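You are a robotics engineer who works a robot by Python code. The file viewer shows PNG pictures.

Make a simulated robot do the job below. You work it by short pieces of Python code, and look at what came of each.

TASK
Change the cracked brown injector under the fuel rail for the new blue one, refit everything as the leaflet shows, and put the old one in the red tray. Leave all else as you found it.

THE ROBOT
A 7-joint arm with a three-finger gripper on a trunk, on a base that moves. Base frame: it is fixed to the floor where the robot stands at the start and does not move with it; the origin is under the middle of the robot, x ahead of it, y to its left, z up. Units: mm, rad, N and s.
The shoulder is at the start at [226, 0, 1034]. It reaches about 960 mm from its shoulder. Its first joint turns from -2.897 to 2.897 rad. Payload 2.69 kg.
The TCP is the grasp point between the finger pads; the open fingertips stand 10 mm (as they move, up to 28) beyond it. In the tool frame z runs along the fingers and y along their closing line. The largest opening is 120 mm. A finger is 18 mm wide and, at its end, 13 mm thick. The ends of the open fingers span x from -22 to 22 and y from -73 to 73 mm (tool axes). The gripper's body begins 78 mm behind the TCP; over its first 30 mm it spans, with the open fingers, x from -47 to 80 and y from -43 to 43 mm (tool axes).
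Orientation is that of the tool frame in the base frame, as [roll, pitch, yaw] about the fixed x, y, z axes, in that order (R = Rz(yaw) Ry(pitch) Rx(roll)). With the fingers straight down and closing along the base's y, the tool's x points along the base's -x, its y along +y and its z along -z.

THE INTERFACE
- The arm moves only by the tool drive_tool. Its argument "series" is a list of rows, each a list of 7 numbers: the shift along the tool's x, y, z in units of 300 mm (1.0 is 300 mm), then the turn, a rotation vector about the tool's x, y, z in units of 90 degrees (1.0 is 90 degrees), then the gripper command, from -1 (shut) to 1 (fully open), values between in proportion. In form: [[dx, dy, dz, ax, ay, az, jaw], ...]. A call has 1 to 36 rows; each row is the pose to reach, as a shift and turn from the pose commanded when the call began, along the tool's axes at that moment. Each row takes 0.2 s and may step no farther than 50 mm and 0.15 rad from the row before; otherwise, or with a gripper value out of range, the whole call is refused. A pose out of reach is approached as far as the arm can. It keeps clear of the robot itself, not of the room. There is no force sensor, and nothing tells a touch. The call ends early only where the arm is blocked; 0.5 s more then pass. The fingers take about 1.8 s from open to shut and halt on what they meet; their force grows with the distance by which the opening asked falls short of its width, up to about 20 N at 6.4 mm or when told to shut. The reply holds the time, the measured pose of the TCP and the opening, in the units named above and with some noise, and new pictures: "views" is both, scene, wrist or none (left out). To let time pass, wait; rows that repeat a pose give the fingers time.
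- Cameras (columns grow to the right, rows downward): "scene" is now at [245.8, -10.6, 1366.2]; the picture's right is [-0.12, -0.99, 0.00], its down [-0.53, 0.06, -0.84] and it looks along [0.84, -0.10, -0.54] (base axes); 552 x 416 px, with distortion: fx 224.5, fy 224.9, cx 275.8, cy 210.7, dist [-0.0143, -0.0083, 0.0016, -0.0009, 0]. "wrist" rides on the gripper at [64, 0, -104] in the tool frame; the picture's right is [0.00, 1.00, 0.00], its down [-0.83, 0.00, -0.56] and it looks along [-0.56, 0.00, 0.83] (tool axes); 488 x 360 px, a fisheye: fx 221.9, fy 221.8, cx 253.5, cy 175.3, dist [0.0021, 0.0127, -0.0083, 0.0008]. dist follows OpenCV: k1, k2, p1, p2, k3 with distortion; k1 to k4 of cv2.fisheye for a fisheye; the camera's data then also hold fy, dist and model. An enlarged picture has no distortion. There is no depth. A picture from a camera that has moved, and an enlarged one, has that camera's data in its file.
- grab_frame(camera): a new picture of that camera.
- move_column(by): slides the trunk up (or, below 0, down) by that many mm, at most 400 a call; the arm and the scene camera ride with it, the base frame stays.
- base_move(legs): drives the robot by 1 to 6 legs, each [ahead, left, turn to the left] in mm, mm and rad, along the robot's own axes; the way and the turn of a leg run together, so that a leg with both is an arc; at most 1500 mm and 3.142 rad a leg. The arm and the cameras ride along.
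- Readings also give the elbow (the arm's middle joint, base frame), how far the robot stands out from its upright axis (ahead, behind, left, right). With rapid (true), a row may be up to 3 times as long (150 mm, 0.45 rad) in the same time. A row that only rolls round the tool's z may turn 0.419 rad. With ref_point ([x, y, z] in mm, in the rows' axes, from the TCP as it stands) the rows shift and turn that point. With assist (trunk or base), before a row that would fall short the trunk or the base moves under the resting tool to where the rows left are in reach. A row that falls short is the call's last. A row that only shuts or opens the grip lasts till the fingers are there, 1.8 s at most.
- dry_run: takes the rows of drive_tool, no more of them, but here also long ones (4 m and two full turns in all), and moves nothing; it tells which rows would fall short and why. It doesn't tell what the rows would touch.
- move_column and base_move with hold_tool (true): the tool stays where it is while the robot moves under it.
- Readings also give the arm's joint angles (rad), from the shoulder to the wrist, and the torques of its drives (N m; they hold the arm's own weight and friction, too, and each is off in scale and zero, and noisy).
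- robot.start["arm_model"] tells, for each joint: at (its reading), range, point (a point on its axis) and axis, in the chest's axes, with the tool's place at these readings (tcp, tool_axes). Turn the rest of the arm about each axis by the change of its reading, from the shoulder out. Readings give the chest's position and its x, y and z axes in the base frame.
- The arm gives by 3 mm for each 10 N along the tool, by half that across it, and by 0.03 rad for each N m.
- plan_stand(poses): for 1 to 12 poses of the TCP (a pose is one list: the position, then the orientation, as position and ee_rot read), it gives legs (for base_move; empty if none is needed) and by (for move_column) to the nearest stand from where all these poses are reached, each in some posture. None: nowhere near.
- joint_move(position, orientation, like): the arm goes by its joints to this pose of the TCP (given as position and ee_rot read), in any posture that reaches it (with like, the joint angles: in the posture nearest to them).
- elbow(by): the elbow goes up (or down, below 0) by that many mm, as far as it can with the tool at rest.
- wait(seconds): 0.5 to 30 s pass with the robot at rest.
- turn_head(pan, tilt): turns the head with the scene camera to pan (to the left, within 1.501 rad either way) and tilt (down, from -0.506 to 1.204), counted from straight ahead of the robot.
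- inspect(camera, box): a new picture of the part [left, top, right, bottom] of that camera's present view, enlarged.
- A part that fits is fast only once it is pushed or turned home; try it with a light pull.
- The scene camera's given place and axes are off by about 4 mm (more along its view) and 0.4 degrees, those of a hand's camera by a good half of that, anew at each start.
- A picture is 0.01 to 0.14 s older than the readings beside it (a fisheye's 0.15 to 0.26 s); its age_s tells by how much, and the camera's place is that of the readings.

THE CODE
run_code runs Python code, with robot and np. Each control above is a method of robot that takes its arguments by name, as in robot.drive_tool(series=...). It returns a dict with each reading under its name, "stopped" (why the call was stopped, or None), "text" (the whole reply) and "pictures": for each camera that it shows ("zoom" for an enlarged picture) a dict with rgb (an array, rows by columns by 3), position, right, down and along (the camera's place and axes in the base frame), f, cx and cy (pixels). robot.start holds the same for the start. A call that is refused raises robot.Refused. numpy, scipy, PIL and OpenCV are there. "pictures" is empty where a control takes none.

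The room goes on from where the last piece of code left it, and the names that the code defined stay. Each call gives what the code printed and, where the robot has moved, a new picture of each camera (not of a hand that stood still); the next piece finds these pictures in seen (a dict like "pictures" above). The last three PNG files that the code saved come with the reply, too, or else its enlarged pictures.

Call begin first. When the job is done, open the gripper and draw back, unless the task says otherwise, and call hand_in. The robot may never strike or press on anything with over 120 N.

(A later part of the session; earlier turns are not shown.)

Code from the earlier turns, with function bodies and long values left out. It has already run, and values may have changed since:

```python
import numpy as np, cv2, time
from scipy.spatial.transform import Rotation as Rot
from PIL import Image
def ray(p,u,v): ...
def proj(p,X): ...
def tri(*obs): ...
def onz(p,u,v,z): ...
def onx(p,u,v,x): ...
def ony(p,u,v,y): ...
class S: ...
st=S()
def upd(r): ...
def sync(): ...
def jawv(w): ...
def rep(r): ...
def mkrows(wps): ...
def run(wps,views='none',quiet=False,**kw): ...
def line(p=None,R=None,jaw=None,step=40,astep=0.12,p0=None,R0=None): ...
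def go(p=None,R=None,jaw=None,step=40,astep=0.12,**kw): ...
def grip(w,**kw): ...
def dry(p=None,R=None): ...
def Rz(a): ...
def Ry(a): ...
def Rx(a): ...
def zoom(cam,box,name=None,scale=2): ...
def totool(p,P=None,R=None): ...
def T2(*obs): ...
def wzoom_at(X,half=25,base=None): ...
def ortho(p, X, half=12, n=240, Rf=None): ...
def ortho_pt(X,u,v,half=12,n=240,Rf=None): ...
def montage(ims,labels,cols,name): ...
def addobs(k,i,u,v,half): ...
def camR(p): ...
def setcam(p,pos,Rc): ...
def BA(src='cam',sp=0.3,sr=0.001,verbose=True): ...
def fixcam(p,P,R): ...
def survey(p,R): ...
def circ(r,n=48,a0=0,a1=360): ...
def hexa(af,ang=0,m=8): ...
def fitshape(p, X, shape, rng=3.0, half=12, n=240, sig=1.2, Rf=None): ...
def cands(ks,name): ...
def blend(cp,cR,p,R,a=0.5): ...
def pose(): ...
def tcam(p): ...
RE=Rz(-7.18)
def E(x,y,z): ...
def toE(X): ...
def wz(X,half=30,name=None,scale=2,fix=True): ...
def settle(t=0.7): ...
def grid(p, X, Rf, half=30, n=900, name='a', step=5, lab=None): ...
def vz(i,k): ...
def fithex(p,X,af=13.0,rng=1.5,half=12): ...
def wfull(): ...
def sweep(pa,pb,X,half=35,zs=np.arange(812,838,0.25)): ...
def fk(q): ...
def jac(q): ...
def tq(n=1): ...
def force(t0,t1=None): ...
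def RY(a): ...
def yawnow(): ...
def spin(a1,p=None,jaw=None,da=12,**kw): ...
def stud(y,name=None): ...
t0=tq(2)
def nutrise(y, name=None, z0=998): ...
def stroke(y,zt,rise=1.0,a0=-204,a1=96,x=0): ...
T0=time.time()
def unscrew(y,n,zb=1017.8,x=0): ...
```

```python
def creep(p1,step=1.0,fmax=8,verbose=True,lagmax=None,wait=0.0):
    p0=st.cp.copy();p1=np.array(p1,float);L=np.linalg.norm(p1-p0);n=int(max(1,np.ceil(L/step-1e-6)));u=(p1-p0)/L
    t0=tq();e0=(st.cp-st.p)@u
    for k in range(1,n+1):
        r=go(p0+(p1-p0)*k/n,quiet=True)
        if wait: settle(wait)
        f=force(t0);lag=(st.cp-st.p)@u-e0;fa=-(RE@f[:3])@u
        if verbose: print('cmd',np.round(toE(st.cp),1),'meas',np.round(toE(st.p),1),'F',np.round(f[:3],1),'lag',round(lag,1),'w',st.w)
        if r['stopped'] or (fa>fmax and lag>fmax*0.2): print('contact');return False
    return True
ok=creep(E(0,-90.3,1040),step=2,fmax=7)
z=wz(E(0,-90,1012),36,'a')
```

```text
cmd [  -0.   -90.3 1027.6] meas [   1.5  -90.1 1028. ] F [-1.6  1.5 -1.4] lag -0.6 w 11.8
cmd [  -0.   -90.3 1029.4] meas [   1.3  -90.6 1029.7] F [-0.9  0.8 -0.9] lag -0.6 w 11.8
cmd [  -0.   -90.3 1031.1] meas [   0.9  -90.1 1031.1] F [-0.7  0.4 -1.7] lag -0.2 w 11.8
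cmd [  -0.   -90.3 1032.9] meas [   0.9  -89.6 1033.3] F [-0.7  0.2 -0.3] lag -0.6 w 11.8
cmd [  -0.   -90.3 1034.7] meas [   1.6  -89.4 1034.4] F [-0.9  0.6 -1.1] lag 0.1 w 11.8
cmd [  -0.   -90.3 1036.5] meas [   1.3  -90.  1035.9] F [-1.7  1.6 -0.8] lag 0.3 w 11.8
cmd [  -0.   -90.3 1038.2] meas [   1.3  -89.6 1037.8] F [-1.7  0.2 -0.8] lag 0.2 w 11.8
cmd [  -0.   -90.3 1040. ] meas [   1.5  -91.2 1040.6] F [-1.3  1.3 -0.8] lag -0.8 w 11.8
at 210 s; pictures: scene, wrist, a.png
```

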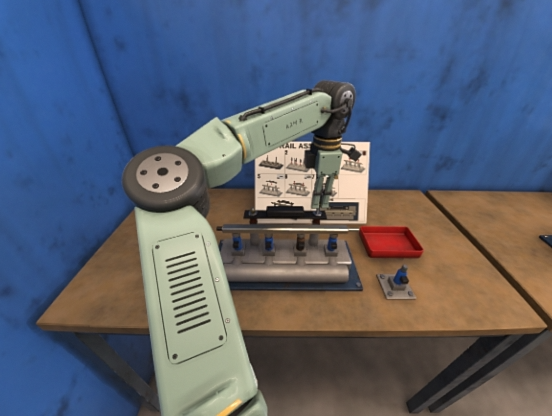

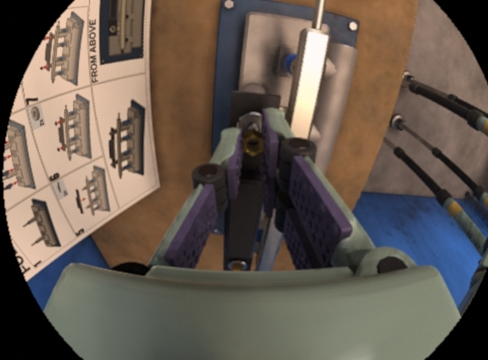

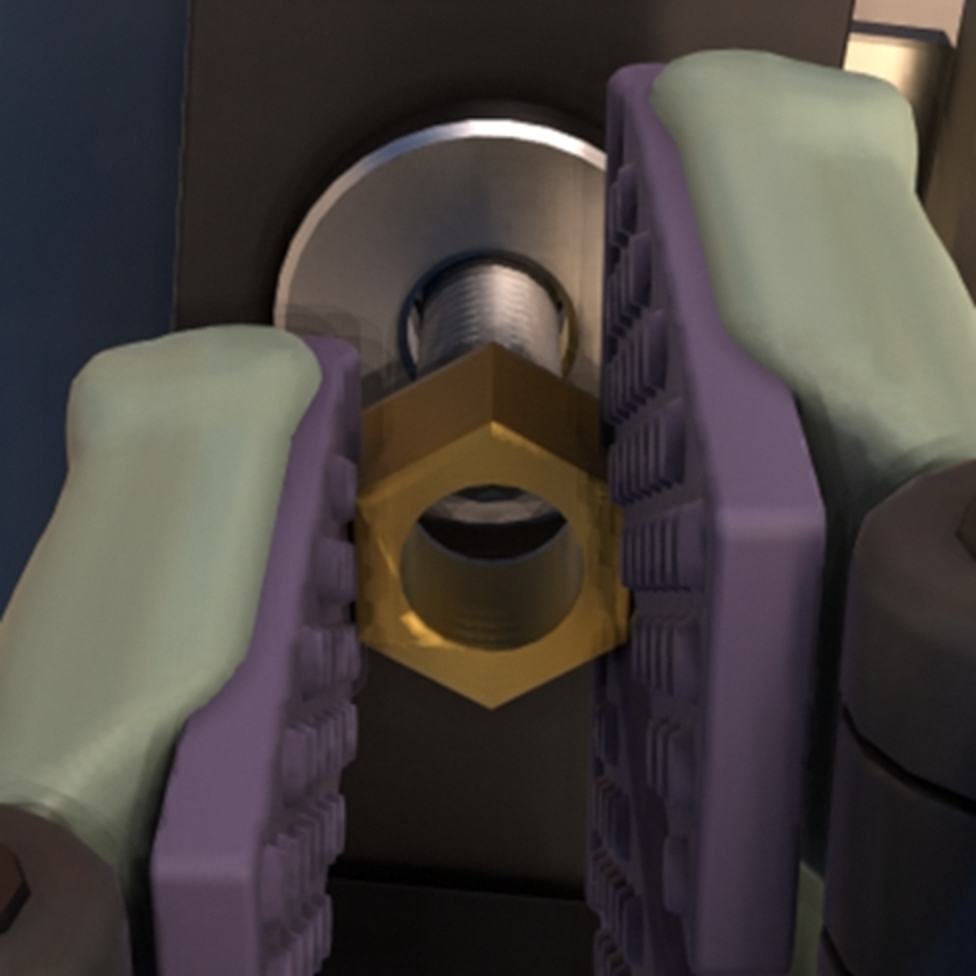

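```python
NUTREF=z
go(E(0,-90,1060),quiet=True);spin(0,E(-183,-200,1040),quiet=True);go(E(-183,-200,870),quiet=True);go(E(-183,-200,854),step=8,quiet=True);settle()
creep(E(-183,-200,847),step=1,fmax=2.5,wait=0.5)
```

```text
cmd [-183. -200.  853.] meas [-182.2 -200.4  853.1] F [-0.5  0.3 -1. ] lag -0.2 w 11.8
cmd [-183. -200.  852.] meas [-181.7 -200.   851.9] F [-0.5 -0.3  0.1] lag -0.4 w 11.8
cmd [-183. -200.  851.] meas [-182.8 -200.5  851.8] F [-0.3 -0.  -1.1] lag 0.5 w 11.8
cmd [-183. -200.  850.] meas [-180.5 -201.6  851. ] F [-0.6  0.2  0.5] lag 0.7 w 11.8
cmd [-183. -200.  849.] meas [-180.5 -201.6  851. ] F [-1.2  0.3  0.3] lag 1.7 w 11.8
cmd [-183. -200.  848.] meas [-180.5 -201.6  850.9] F [-0.7  1.   2.8] lag 2.6 w 11.8
contact
at 222 s; pictures: scene, wrist
```

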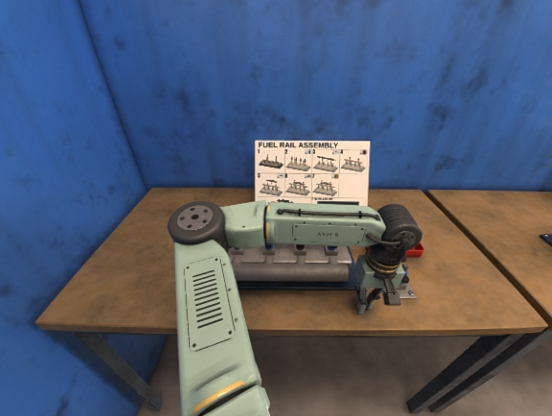

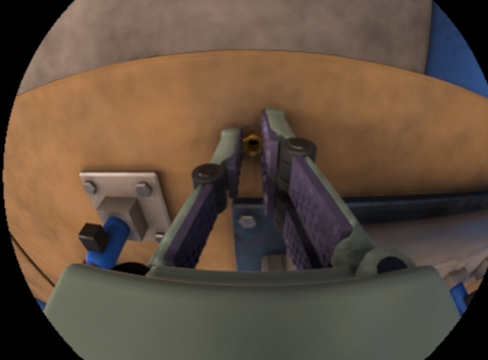

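```python
print(st.r['elbow'])
go(E(-183,-200,849.7),quiet=True);grip(24,quiet=True);go(E(-183,-200,875),step=10,quiet=True);settle()
z=wz(E(-183,-200,830),30,'a')
PARK=dict(nutR=E(-183,-200,820))
go(E(-183,-200,1050),quiet=True);go(E(0,90,1060),quiet=True);spin(6,E(0,90,1038));settle()
z,Y=stud(90);Image.fromarray(z['rgb']).resize((976,976),Image.BICUBIC).save('b.png')
print(toE(Y),'tool-stud',toE(z['P'])-toE(Y),st.r['joint angles'])
```

```text
[573.4, 96.4, 1078.4]
t 229.4 p [761.8, -2.4, 1037.3] rot [3.138, -0.003, 3.12] w 24.4 stop None | err [ 1.9 -1.7 -0.7] [ 0.004  0.003 -0.001]
[   0.607   89.73  1003.7  ] tool-stud [ 0.329 -0.581 33.85 ] [-0.757, 1.88, 1.267, 1.436, -1.852, -1.904, -0.752]
at 230 s; pictures: scene, wrist, a.png, b.png
```

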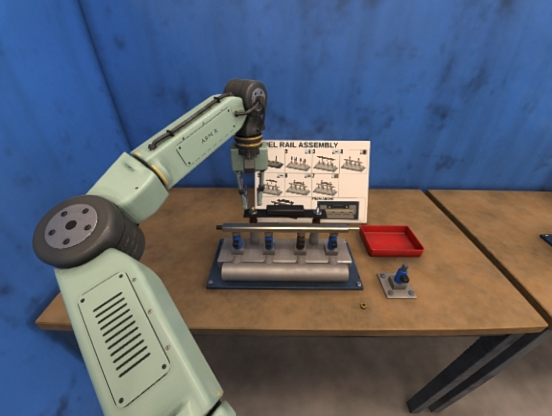

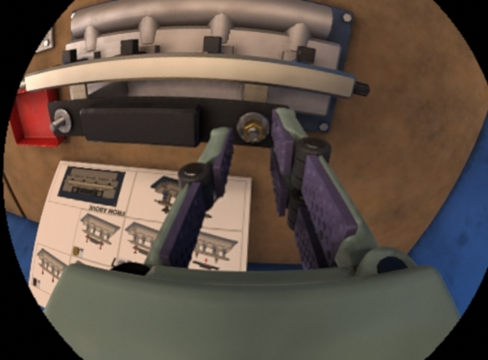

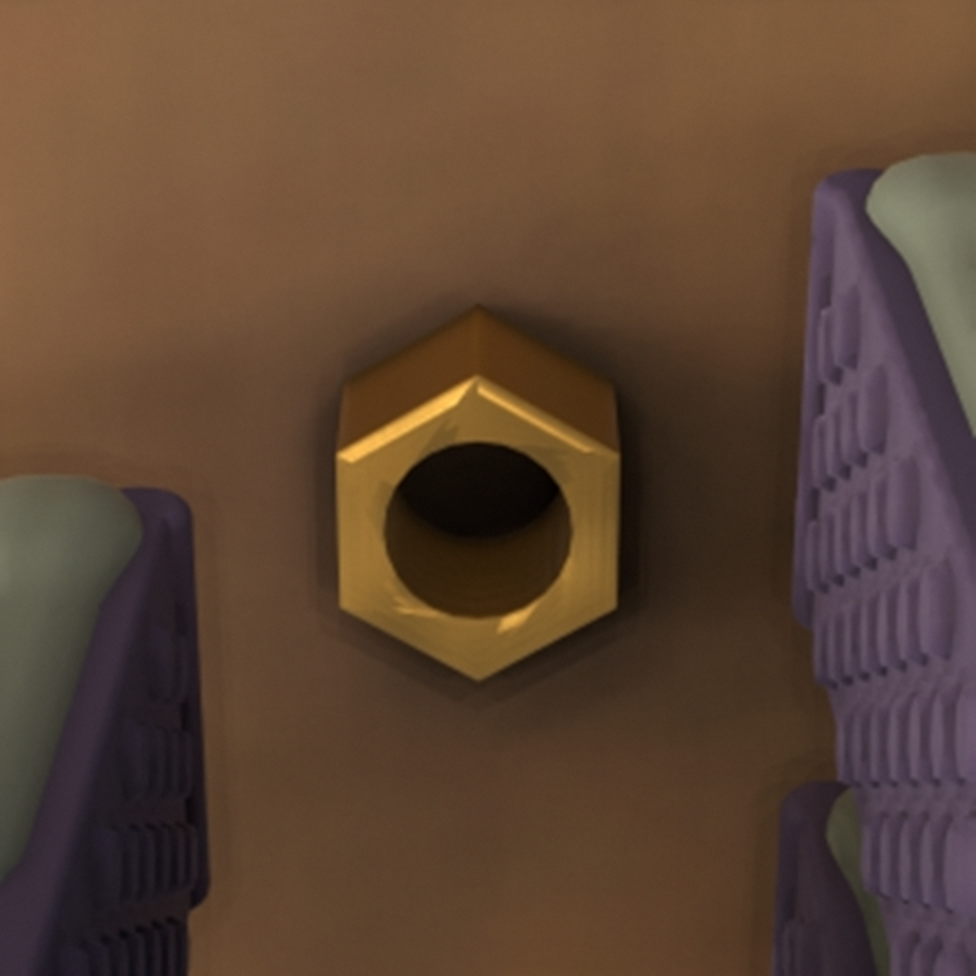

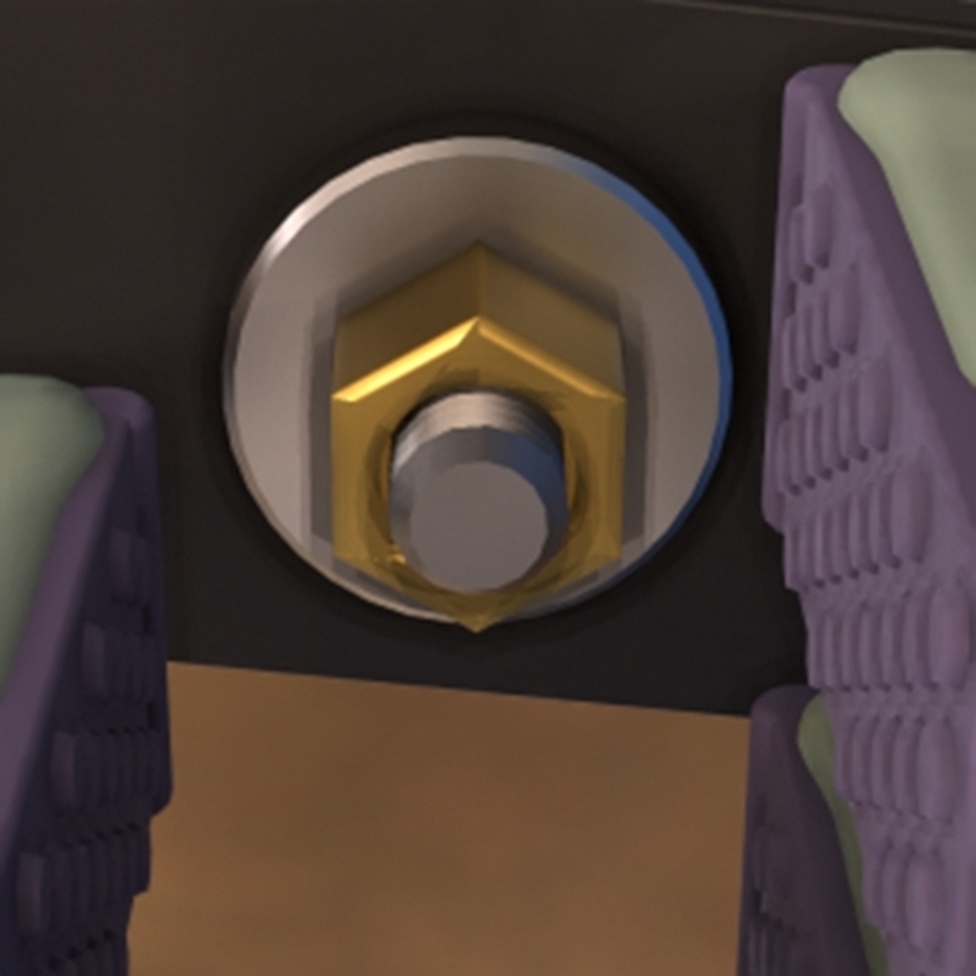

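```python
go(E(0,90,1017.8),step=8,quiet=True);settle();grip(0,quiet=True);settle();print(st.w,st.r['joint torques'])
NUTSEAT=wz(E(0,90,995),30,'a')
for a in (9,12,16,21,26,36,66,106):
    spin(a,quiet=True);print(a,st.w,Rot.from_matrix(st.R@st.cR.T).as_rotvec(),st.r['joint torques'][6])
st.turn=100
def unscrew(y,n,zb=1017.8,x=0,a0=-204,a1=96):
    for i in range(n):
        zt=zb+1.25*st.turn/360
        dz,f=stroke(y,zt,1.04,x=x,a0=a0,a1=a1)
        if dz>1.3 and f>-4: print('FREE?');return True
    return False
free=unscrew(90,6,a0=-194,a1=106)
z=nutrise(90,'b')
```

```text
13.3 [0.0, 17.94, -10.27, -1.52, -0.05, 0.03, -0.07]
9 13.3 [ 0.005  0.001 -0.001] -0.11
12 13.3 [ 0.002  0.003 -0.004] -0.02
16 13.3 [ 0.003  0.004 -0.004] -0.09
21 13.3 [ 0.004  0.001 -0.003] -0.14
26 13.3 [ 0.002  0.001 -0.004] -0.09
36 13.3 [ 0.002 -0.     0.001] -0.06
66 13.3 [0.001 0.002 0.001] -0.06
106 13.3 [0.002 0.001 0.003] -0.03
turn 400 w 13.5 13.5 z 1017.7 1019.2 1019.2 pullF [-1.867 -0.435 -6.645] j7 -2.463 -0.06
turn 700 w 13.3 13.3 z 1018.9 1020.7 1020.8 pullF [ 1.034 -3.126 -6.226] j7 -2.447 -0.02
turn 1000 w 13.2 13.2 z 1020.2 1022.6 1022.7 pullF [-1.339 -0.593 -7.516] j7 -2.449 -0.04
turn 1300 w 13.2 13.2 z 1022.2 1023.0 1023.0 pullF [-2.673 -0.629 -6.028] j7 -2.45 -0.01
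turn 1600 w 13.4 13.4 z 1022.9 1023.5 1026.8 pullF [1.03  0.177 0.277] j7 -2.447 -0.02
FREE?
at 331 s; pictures: scene, wrist, a.png, b.png
```

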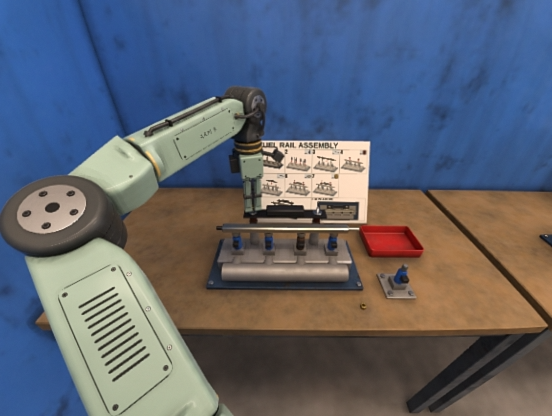

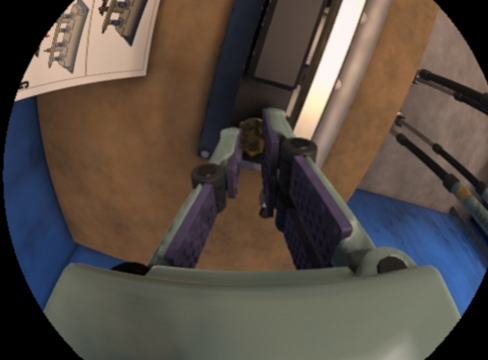

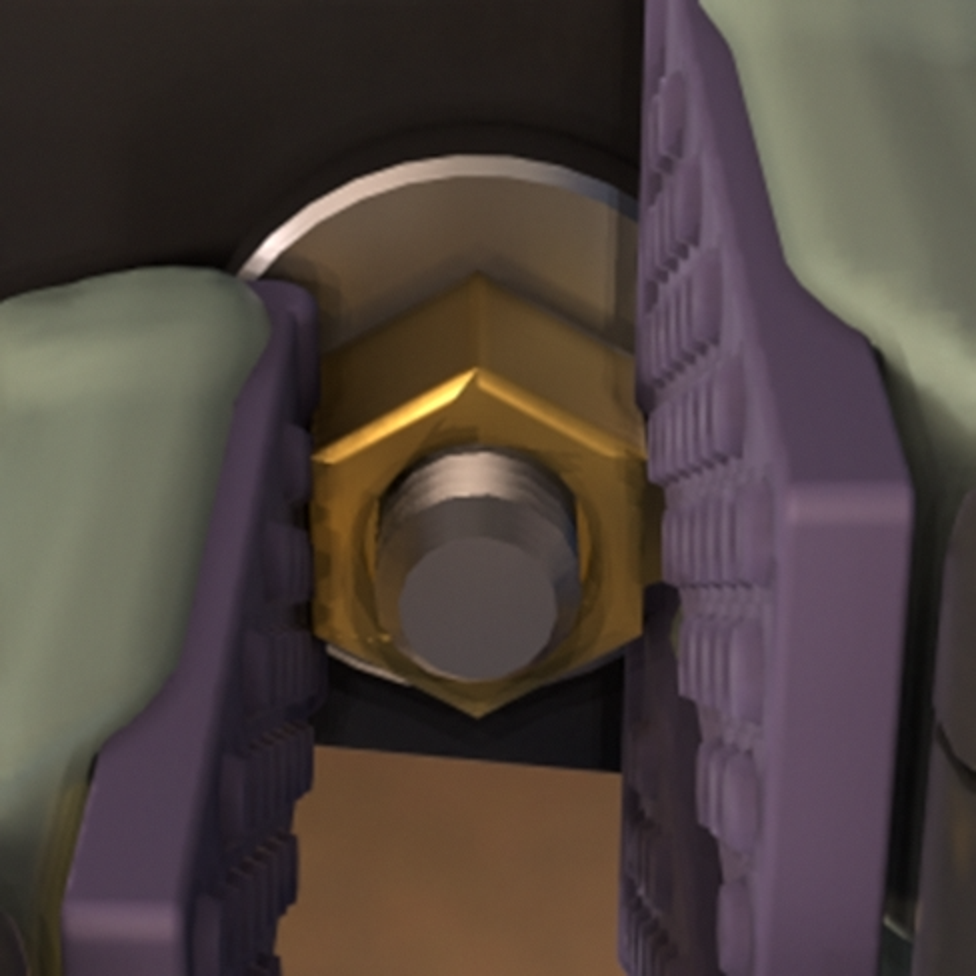

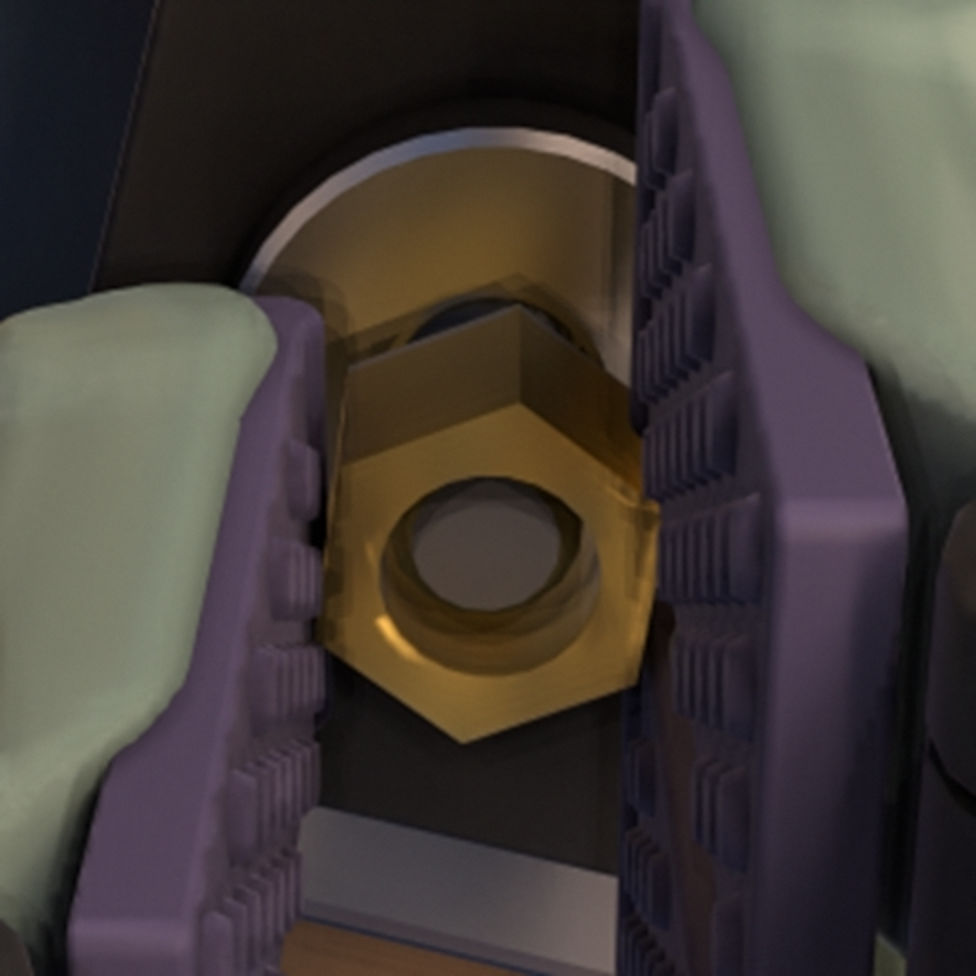

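```python
go(E(0,90,1023.5),quiet=True);grip(21,quiet=True);spin(97,quiet=True);go(E(0,90,1022.8),quiet=True);grip(0,quiet=True);settle();print(st.w)
ok=creep(E(0,90,1040),step=2,fmax=7)
z=wz(E(0,90,1012),36,'a')
```

```text
12.0
cmd [   0.    90.  1024.7] meas [   1.1   90.3 1026.5] F [ 0.3 -0.6 -1.4] lag 0.0 w 12.0
cmd [   0.    90.  1026.6] meas [  -0.1   90.3 1028.4] F [-1.1 -0.  -0.9] lag 0.0 w 12.0
cmd [   0.    90.  1028.5] meas [   2.4   89.1 1028.8] F [-1.5 -0.4 -0.8] lag 1.5 w 12.0
cmd [   0.    90.  1030.4] meas [   1.6   88.9 1032.4] F [-0.9 -0.1 -0.8] lag -0.2 w 12.0
cmd [   0.    90.  1032.4] meas [   0.7   90.7 1033.4] F [-0.1 -0.5 -0.5] lag 0.8 w 12.0
cmd [   0.    90.  1034.3] meas [   2.    90.3 1034.9] F [ 0.2 -0.1 -0.5] lag 1.2 w 12.0
cmd [   0.    90.  1036.2] meas [   1.3   90.  1036.8] F [-0.6 -0.2 -0.4] lag 1.2 w 12.0
cmd [   0.    90.  1038.1] meas [   1.3   88.8 1040. ] F [-1.1  0.2 -0.8] lag -0.1 w 12.0
cmd [   0.   90. 1040.] meas [   1.5   89.9 1040.4] F [-0.8 -0.4 -1.2] lag 1.4 w 12.0
at 339 s; pictures: scene, wrist, a.png
```

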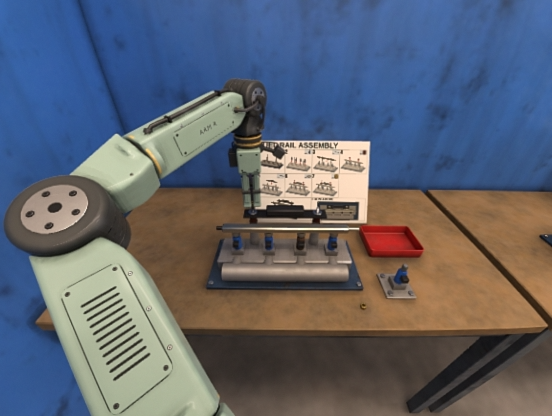

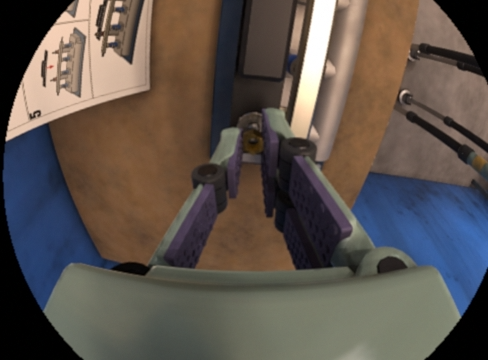

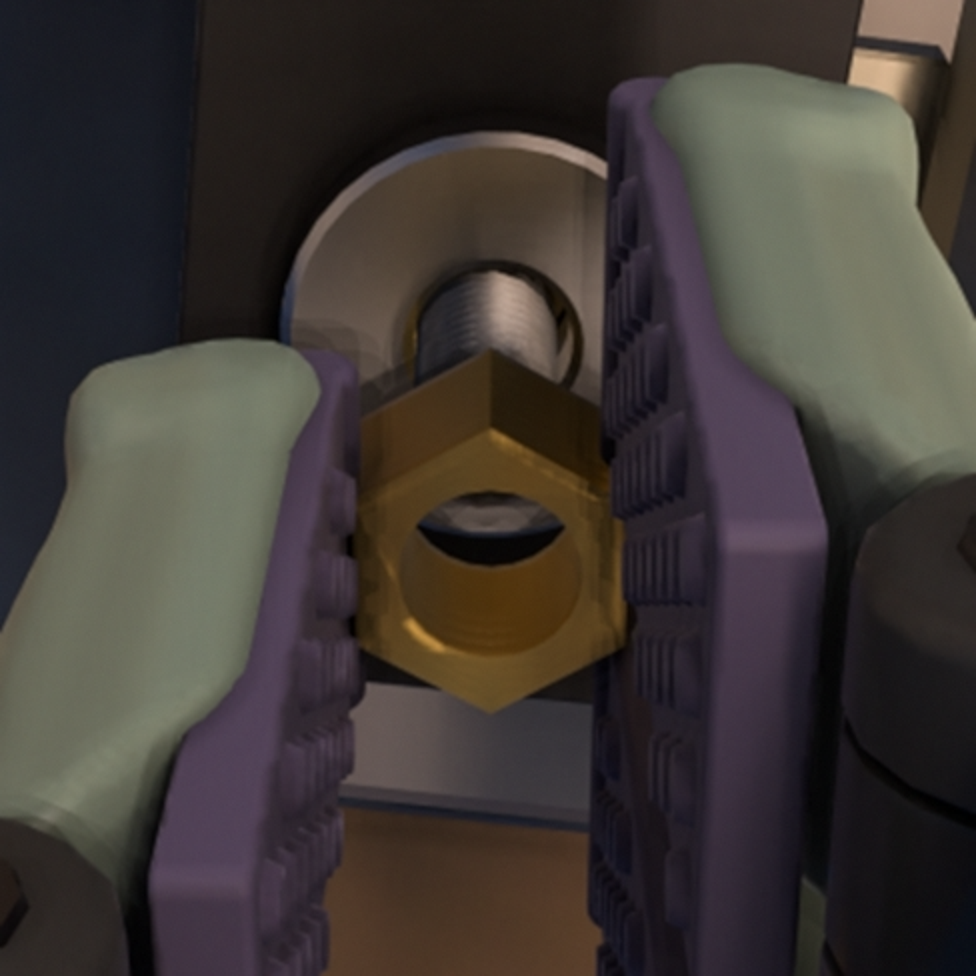

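```python
go(E(0,90,1060),quiet=True);spin(0,E(-183,220,1040),quiet=True);go(E(-183,220,870),quiet=True);go(E(-183,220,854),step=8,quiet=True);settle()
creep(E(-183,220,848),step=1,fmax=2.5,wait=0.5)
go(E(-183,220,850.2),quiet=True);grip(24,quiet=True);go(E(-183,220,875),step=10,quiet=True);settle()
z=wz(E(-183,220,830),30,'a');PARK['nutL']=E(-183,220,820)
go(E(-183,220,1050),quiet=True);go(E(0,90,1060),jaw=jawv(32),quiet=True);go(E(0,90,1038));settle()
z,Y=stud(90);Image.fromarray(z['rgb']).resize((976,976),Image.BICUBIC).save('b.png')
W,s_,im=fitshape(z,E(0,90,987.3),circ(12),half=16,n=320)
print(toE(Y),toE(W),'tool',toE(z['P']))
```

```text
cmd [-183.  220.  853.] meas [-181.7  221.2  854.4] F [0.5 0.1 0.8] lag -0.6 w 12.0
cmd [-183.  220.  852.] meas [-182.5  220.3  853.4] F [ 0.8 -0.1 -0.3] lag -0.6 w 12.0
cmd [-183.  220.  851.] meas [-181.   220.4  852.4] F [ 0.1 -0.5  0.7] lag -0.6 w 12.0
cmd [-183.  220.  850.] meas [-180.   220.6  851.3] F [0.4 0.3 0.1] lag -0.7 w 12.0
cmd [-183.  220.  849.] meas [-180.   220.6  851.2] F [0.7 0.  3.1] lag 0.2 w 12.0
cmd [-183.  220.  848.] meas [-180.1  220.6  851.2] F [ 0.4 -0.   5.5] lag 1.2 w 12.0
contact
t 357.6 p [760.8, -2.2, 1039.6] rot [3.14, -0.002, 3.017] w 32.4 stop None | err [ 0.9 -1.5  1.6] [0.002 0.002 0.001]
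[   0.846   89.706 1003.7  ] [  0.87   89.735 987.3  ] tool [   0.65    89.416 1039.   ]
at 358 s; pictures: scene, wrist, a.png, b.png
```

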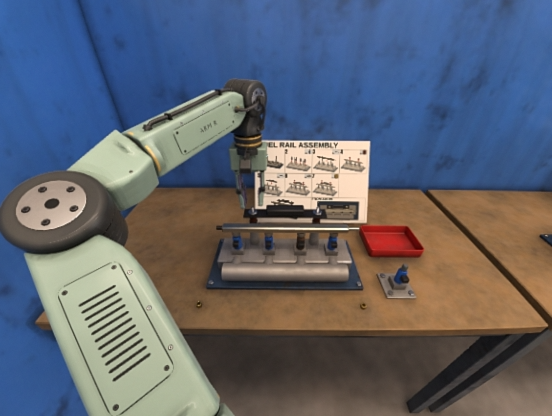

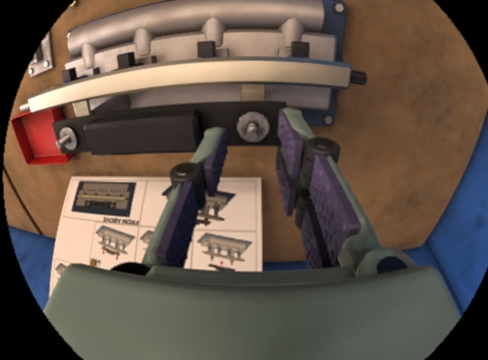

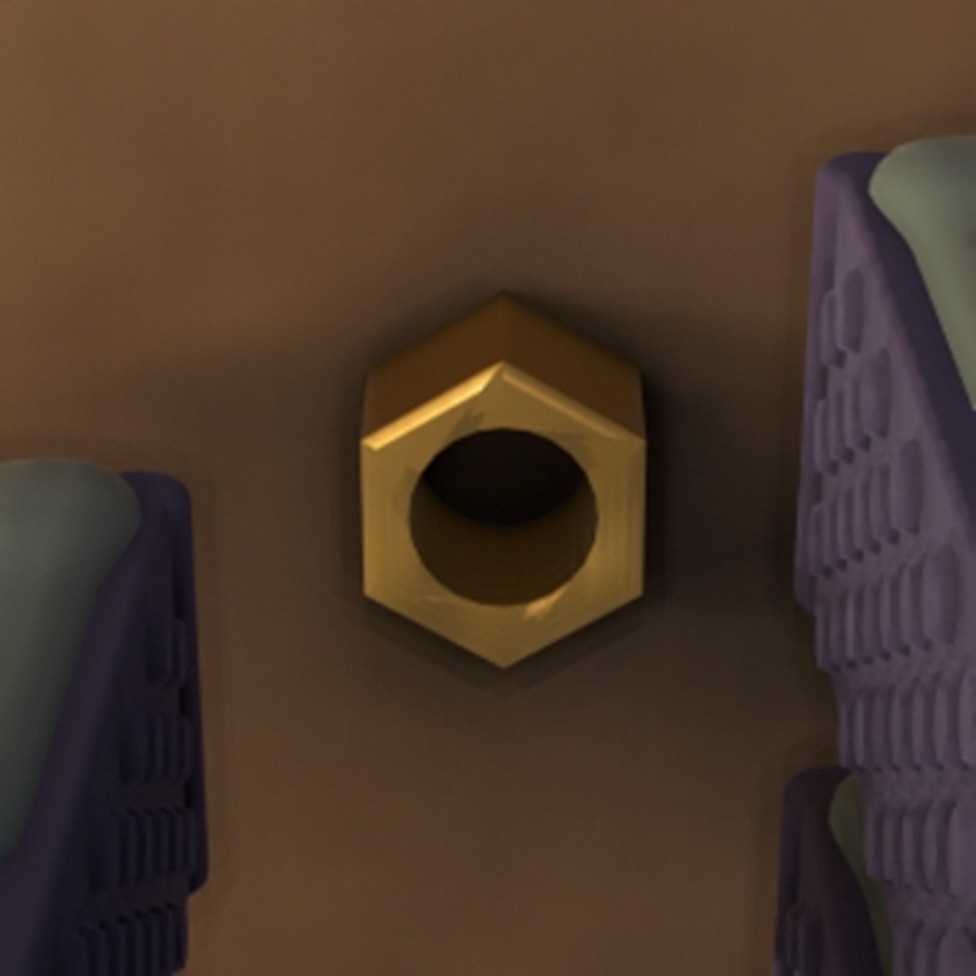

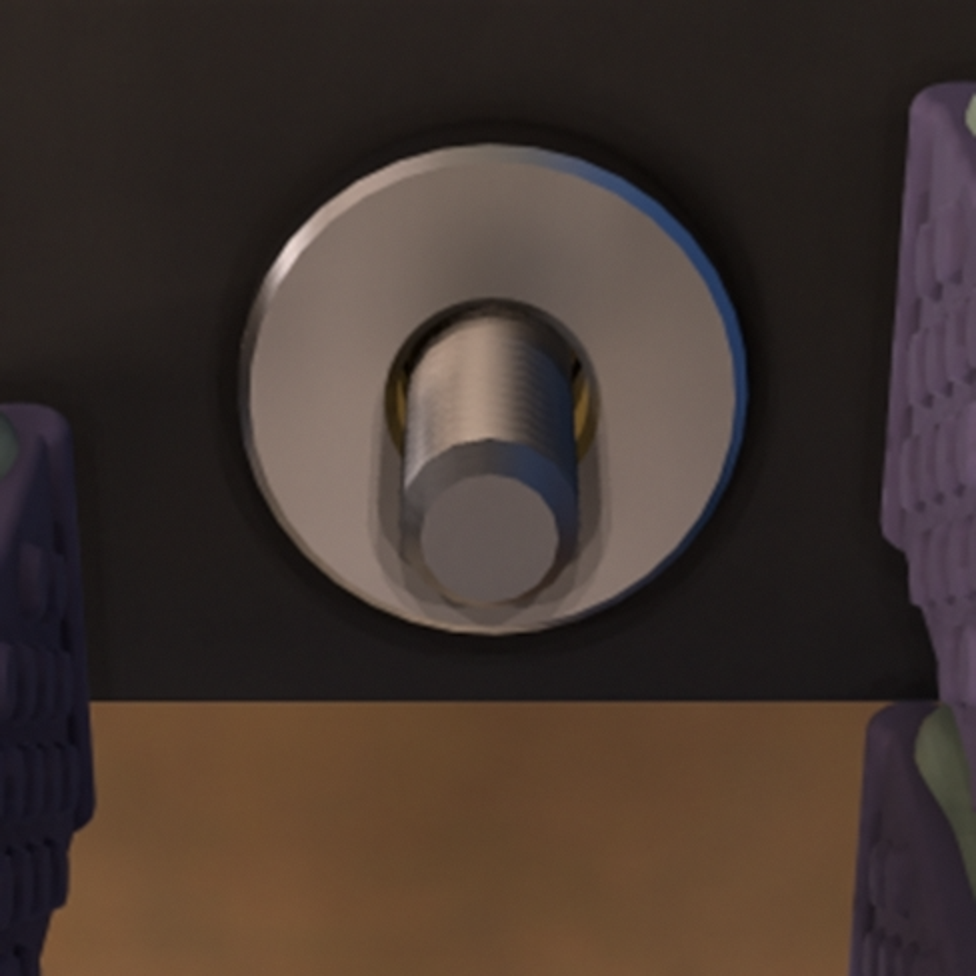

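```python
grip(29,quiet=True);go(E(0,90,1015),step=8,quiet=True);settle()
creep(E(0,90,1009),step=0.75,fmax=2.5,wait=0.5)
```

```text
cmd [   0.    90.  1014.2] meas [   2.    88.9 1014.7] F [-0.3 -0.2  0.7] lag -1.4 w 29.6
cmd [   0.    90.  1013.5] meas [   0.8   88.6 1014.5] F [-0.6 -0.4  0.2] lag -0.9 w 29.6
cmd [   0.    90.  1012.7] meas [   0.8   88.6 1014.6] F [-0.3 -0.5  0.1] lag -0.0 w 29.6
cmd [   0.   90. 1012.] meas [  -0.1   89.5 1013.6] F [-0.2 -0.   0.5] lag -0.3 w 29.6
cmd [   0.    90.  1011.2] meas [   1.8   88.9 1011.4] F [-1.5 -0.4 -0.3] lag -1.8 w 29.6
cmd [   0.    90.  1010.5] meas [   1.8   88.9 1011.5] F [-0.2 -0.1  0.1] lag -0.9 w 29.6
cmd [   0.    90.  1009.7] meas [   1.8   88.8 1011.2] F [ 1.4 -0.5  2.3] lag -0.4 w 29.6
cmd [   0.   90. 1009.] meas [   1.8   88.8 1011.1] F [ 0.8 -0.   5. ] lag 0.2 w 29.6
at 368 s; pictures: scene, wrist
```

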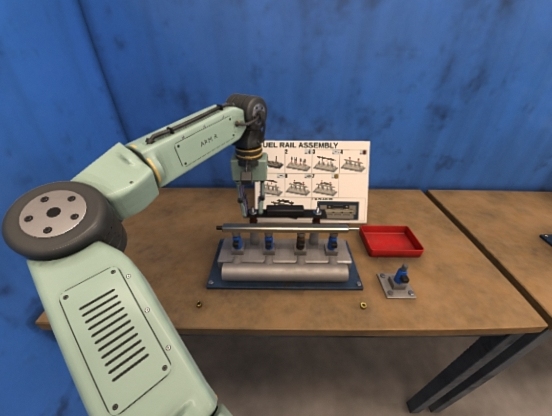

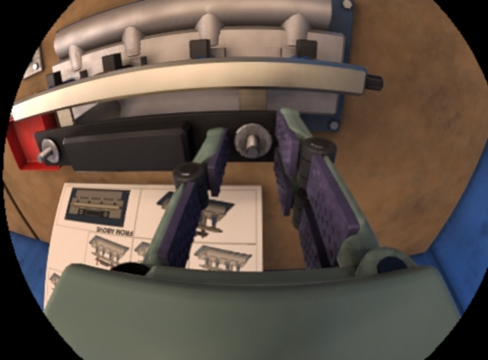

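```python
go(E(0,90,1011.1),quiet=True);grip(19.5);settle()
z=wz(E(0,90,987),34,'a')
ok=creep(E(0,90,1017),step=1.5,fmax=6)
z=wz(E(0,90,993),34,'b')
```

```text
t 368.7 p [761.4, -2.0, 1011.2] rot [3.141, -0.002, 3.014] w 23.6 stop None | err [ 1.5 -1.3  0.1] [ 0.001  0.002 -0.002]
cmd [   0.    90.  1012.6] meas [   1.4   89.5 1012.9] F [-1.1 -0.4 -1.5] lag -0.2 w 23.6
cmd [   0.   90. 1014.] meas [   1.3   88.8 1015.5] F [-1.8 -0.3 -1.3] lag -1.3 w 23.6
cmd [   0.    90.  1015.5] meas [   1.8   90.8 1016.4] F [-0.8 -0.4 -1.2] lag -0.8 w 23.6
cmd [   0.   90. 1017.] meas [   1.1   89.7 1017.6] F [-1.3 -0.3 -1.2] lag -0.5 w 23.6
at 372 s; pictures: scene, wrist, a.png, b.png
```

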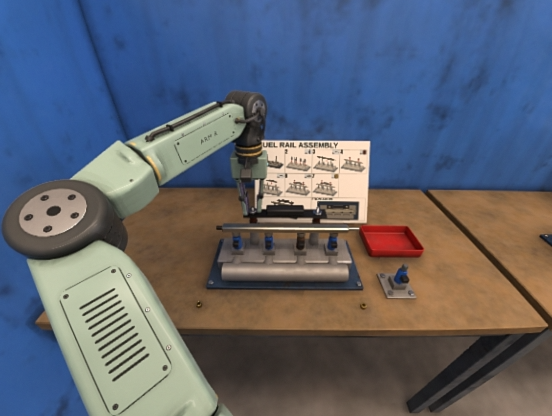

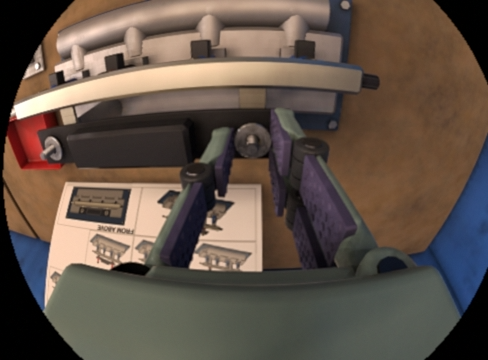

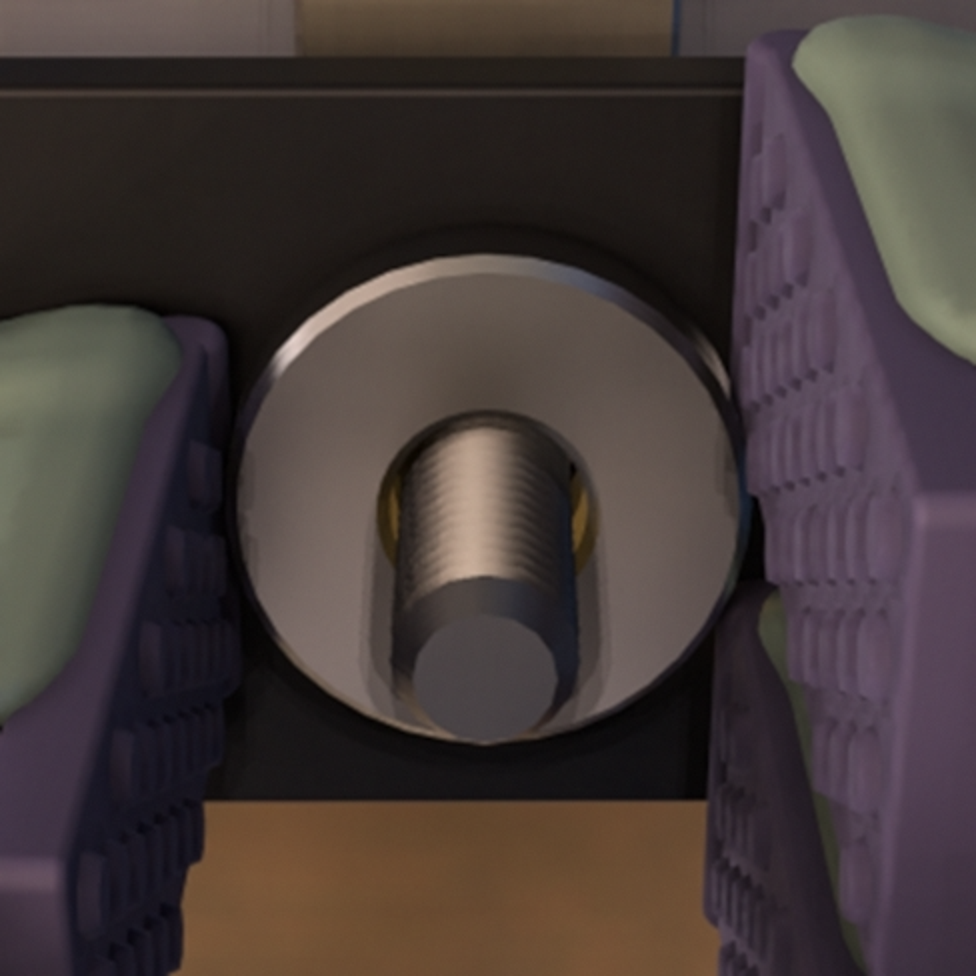

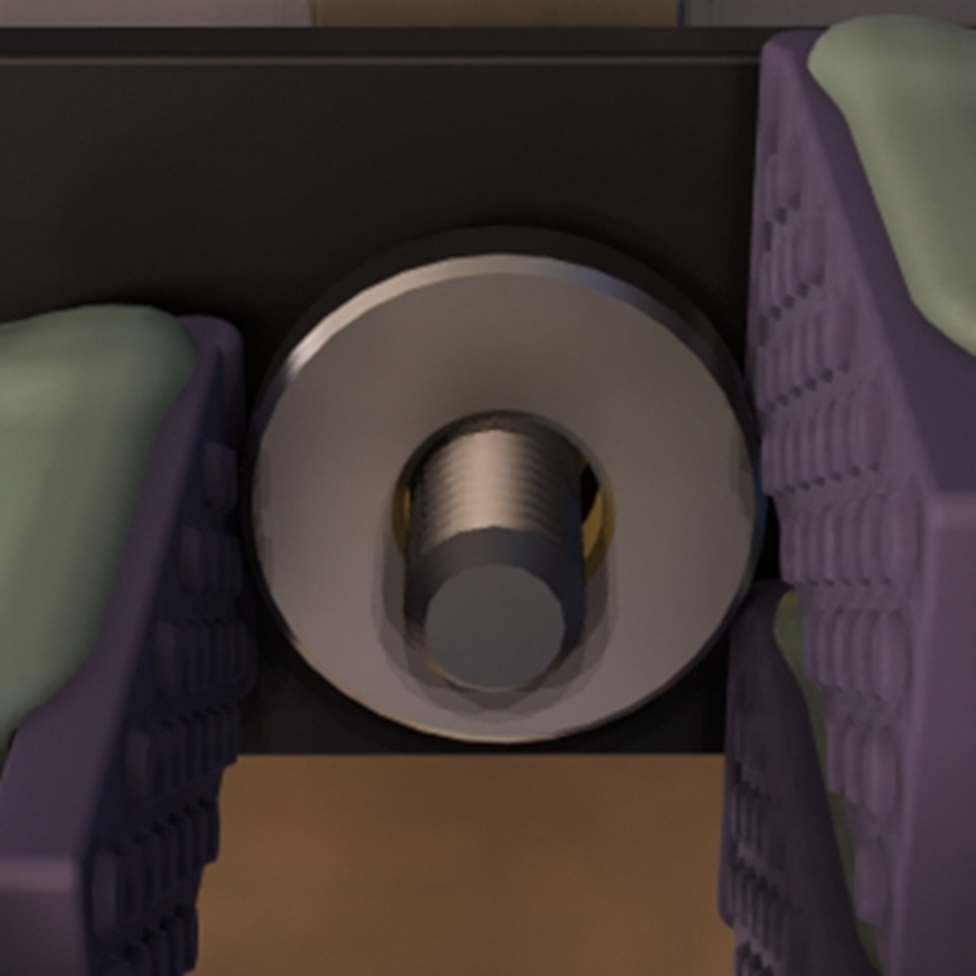

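```python
ok=creep(E(0,90,1035),step=2,fmax=5,verbose=False);print(ok,st.w)
z=wz(E(0,90,1011),34,'a')
if ok and st.w>22:
    go(E(0,90,1050),step=15,quiet=True);go(E(-183,160,1040),step=25,quiet=True);go(E(-183,160,870),step=25,quiet=True);go(E(-183,160,852),step=8,quiet=True);settle();print(st.w)
    creep(E(-183,160,846),step=1,fmax=2.5,wait=0.5)
    z=wz(E(-183,160,824),34,'b')
```

```text
True 23.6
23.6
cmd [-183.  160.  851.] meas [-181.8  158.9  852.2] F [-1.2  1.1 -0.1] lag -2.2 w 23.6
cmd [-183.  160.  850.] meas [-183.2  158.7  851.5] F [-0.5  0.5 -0.1] lag -1.9 w 23.6
cmd [-183.  160.  849.] meas [-182.4  159.3  850.8] F [-0.5  0.1  0.3] lag -1.6 w 23.6
cmd [-183.  160.  848.] meas [-181.8  160.   849.3] F [-0.5  0.8  0.3] lag -2.1 w 23.6
cmd [-183.  160.  847.] meas [-181.7  159.9  849.1] F [0.  0.7 0.4] lag -1.3 w 23.6
cmd [-183.  160.  846.] meas [-181.7  159.8  849. ] F [-0.3  0.2  2.9] lag -0.4 w 23.6
at 388 s; pictures: scene, wrist, a.png, b.png
```

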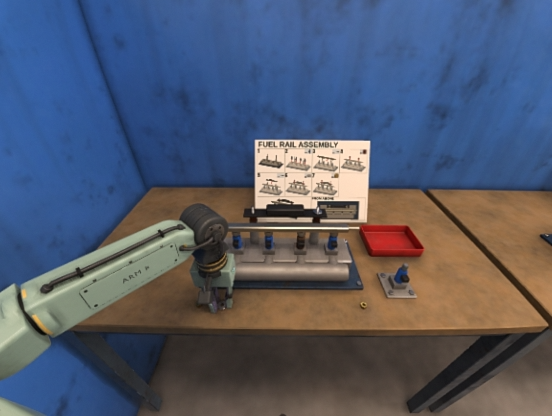

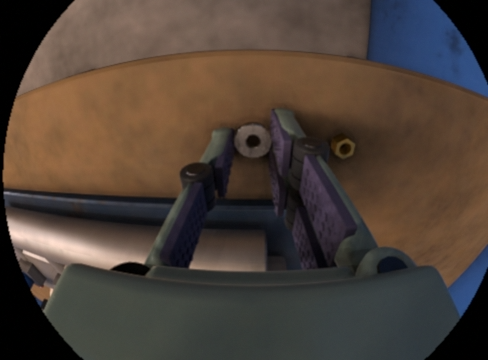

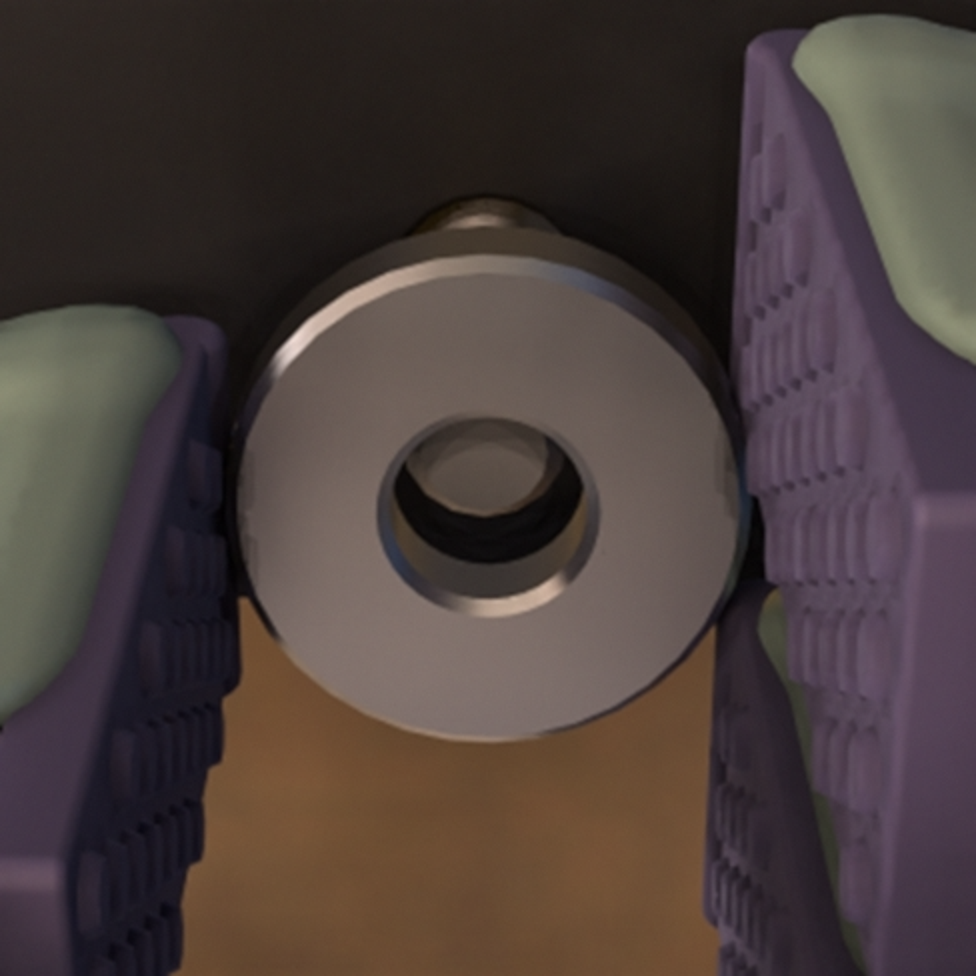

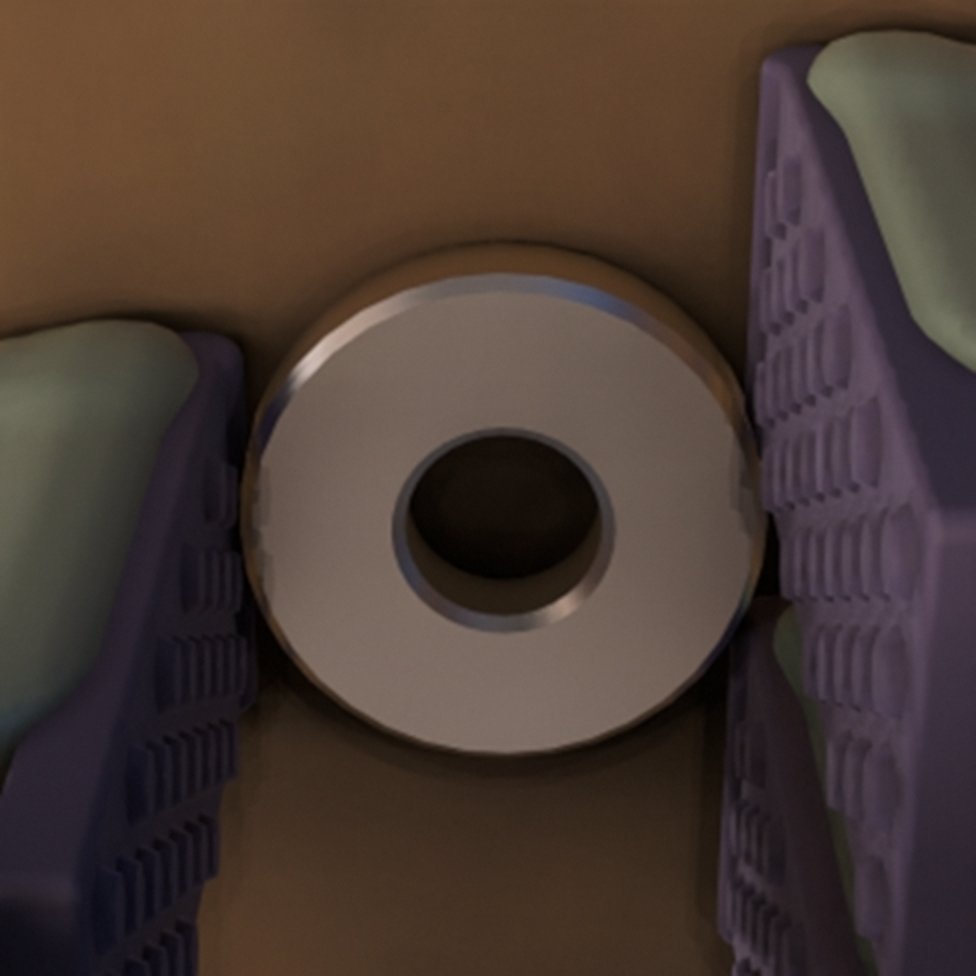

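```python
def touch(p1,step=0.75,fth=2.5,verbose=False):
    # creep on until the torques show a light contact twice; returns the commanded point where the contact began
    p0=st.cp.copy();p1=np.array(p1,float);L=np.linalg.norm(p1-p0);n=int(max(1,np.ceil(L/step-1e-6)));u=(p1-p0)/L
    t0=tq(2);log=[]
    for k in range(1,n+1):
        r=go(p0+(p1-p0)*k/n,quiet=True);settle(0.5)
        f=force(t0);fa=-(RE@f[:3])@u;log.append((round(toE(st.cp)[2],1),round(toE(st.p)[2],1),round(fa,1)))
        if verbose: print(np.round(toE(st.cp),1),np.round(toE(st.p),1),np.round(f[:3],1))
        if r['stopped'] or fa>fth:
            print('touch',[tuple(map(float,l)) for l in log]);return st.cp-u*max(0,fa)*0.3
    print('no touch',[tuple(map(float,l)) for l in log]);return None
go(E(-183,160,847.3),quiet=True);grip(30,quiet=True);go(E(-183,160,875),step=10,quiet=True);PARK['washL']=E(-183,160,820)
go(E(-183,160,1050),quiet=True);go(E(0,-90,1060),quiet=True);go(E(0,-90.3,1038));settle()
z,Y=stud(-90)
W,s_,im=fitshape(z,E(0,-90,987.3),circ(12),half=16,n=320)
print(toE(Y),toE(W),'tool',toE(z['P']))
go(E(0,-90.3,1014),step=8,quiet=True);settle()
c=touch(E(0,-90.3,1008.5),fth=3)
go(c+[0,0,0.5],quiet=True);grip(19.5);settle()
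z=wz(E(0,-90,987),34,'a')
```

```text
t 394.6 p [737.0, -178.8, 1039.9] rot [3.141, -0.001, 3.016] w 29.5 stop None | err [-0.3  0.8  1.9] [ 0.001  0.001 -0.   ]
[   0.187  -89.672 1003.7  ] [  0.933 -89.757 987.3  ] tool [  -0.12   -89.829 1039.15 ]
touch [(1013.3, 1013.9, 0.4), (1012.6, 1013.9, 0.0), (1011.9, 1012.0, -0.5), (1011.2, 1012.0, 0.1), (1010.6, 1011.5, 1.3), (1009.9, 1010.8, 2.6), (1009.2, 1010.7, 4.8)]
t 404.7 p [738.3, -179.6, 1011.0] rot [3.141, -0.001, 3.016] w 23.4 stop None | err [ 1.  -0.  -0.1] [ 0.001  0.001 -0.   ]
at 405 s; pictures: scene, wrist, a.png
```

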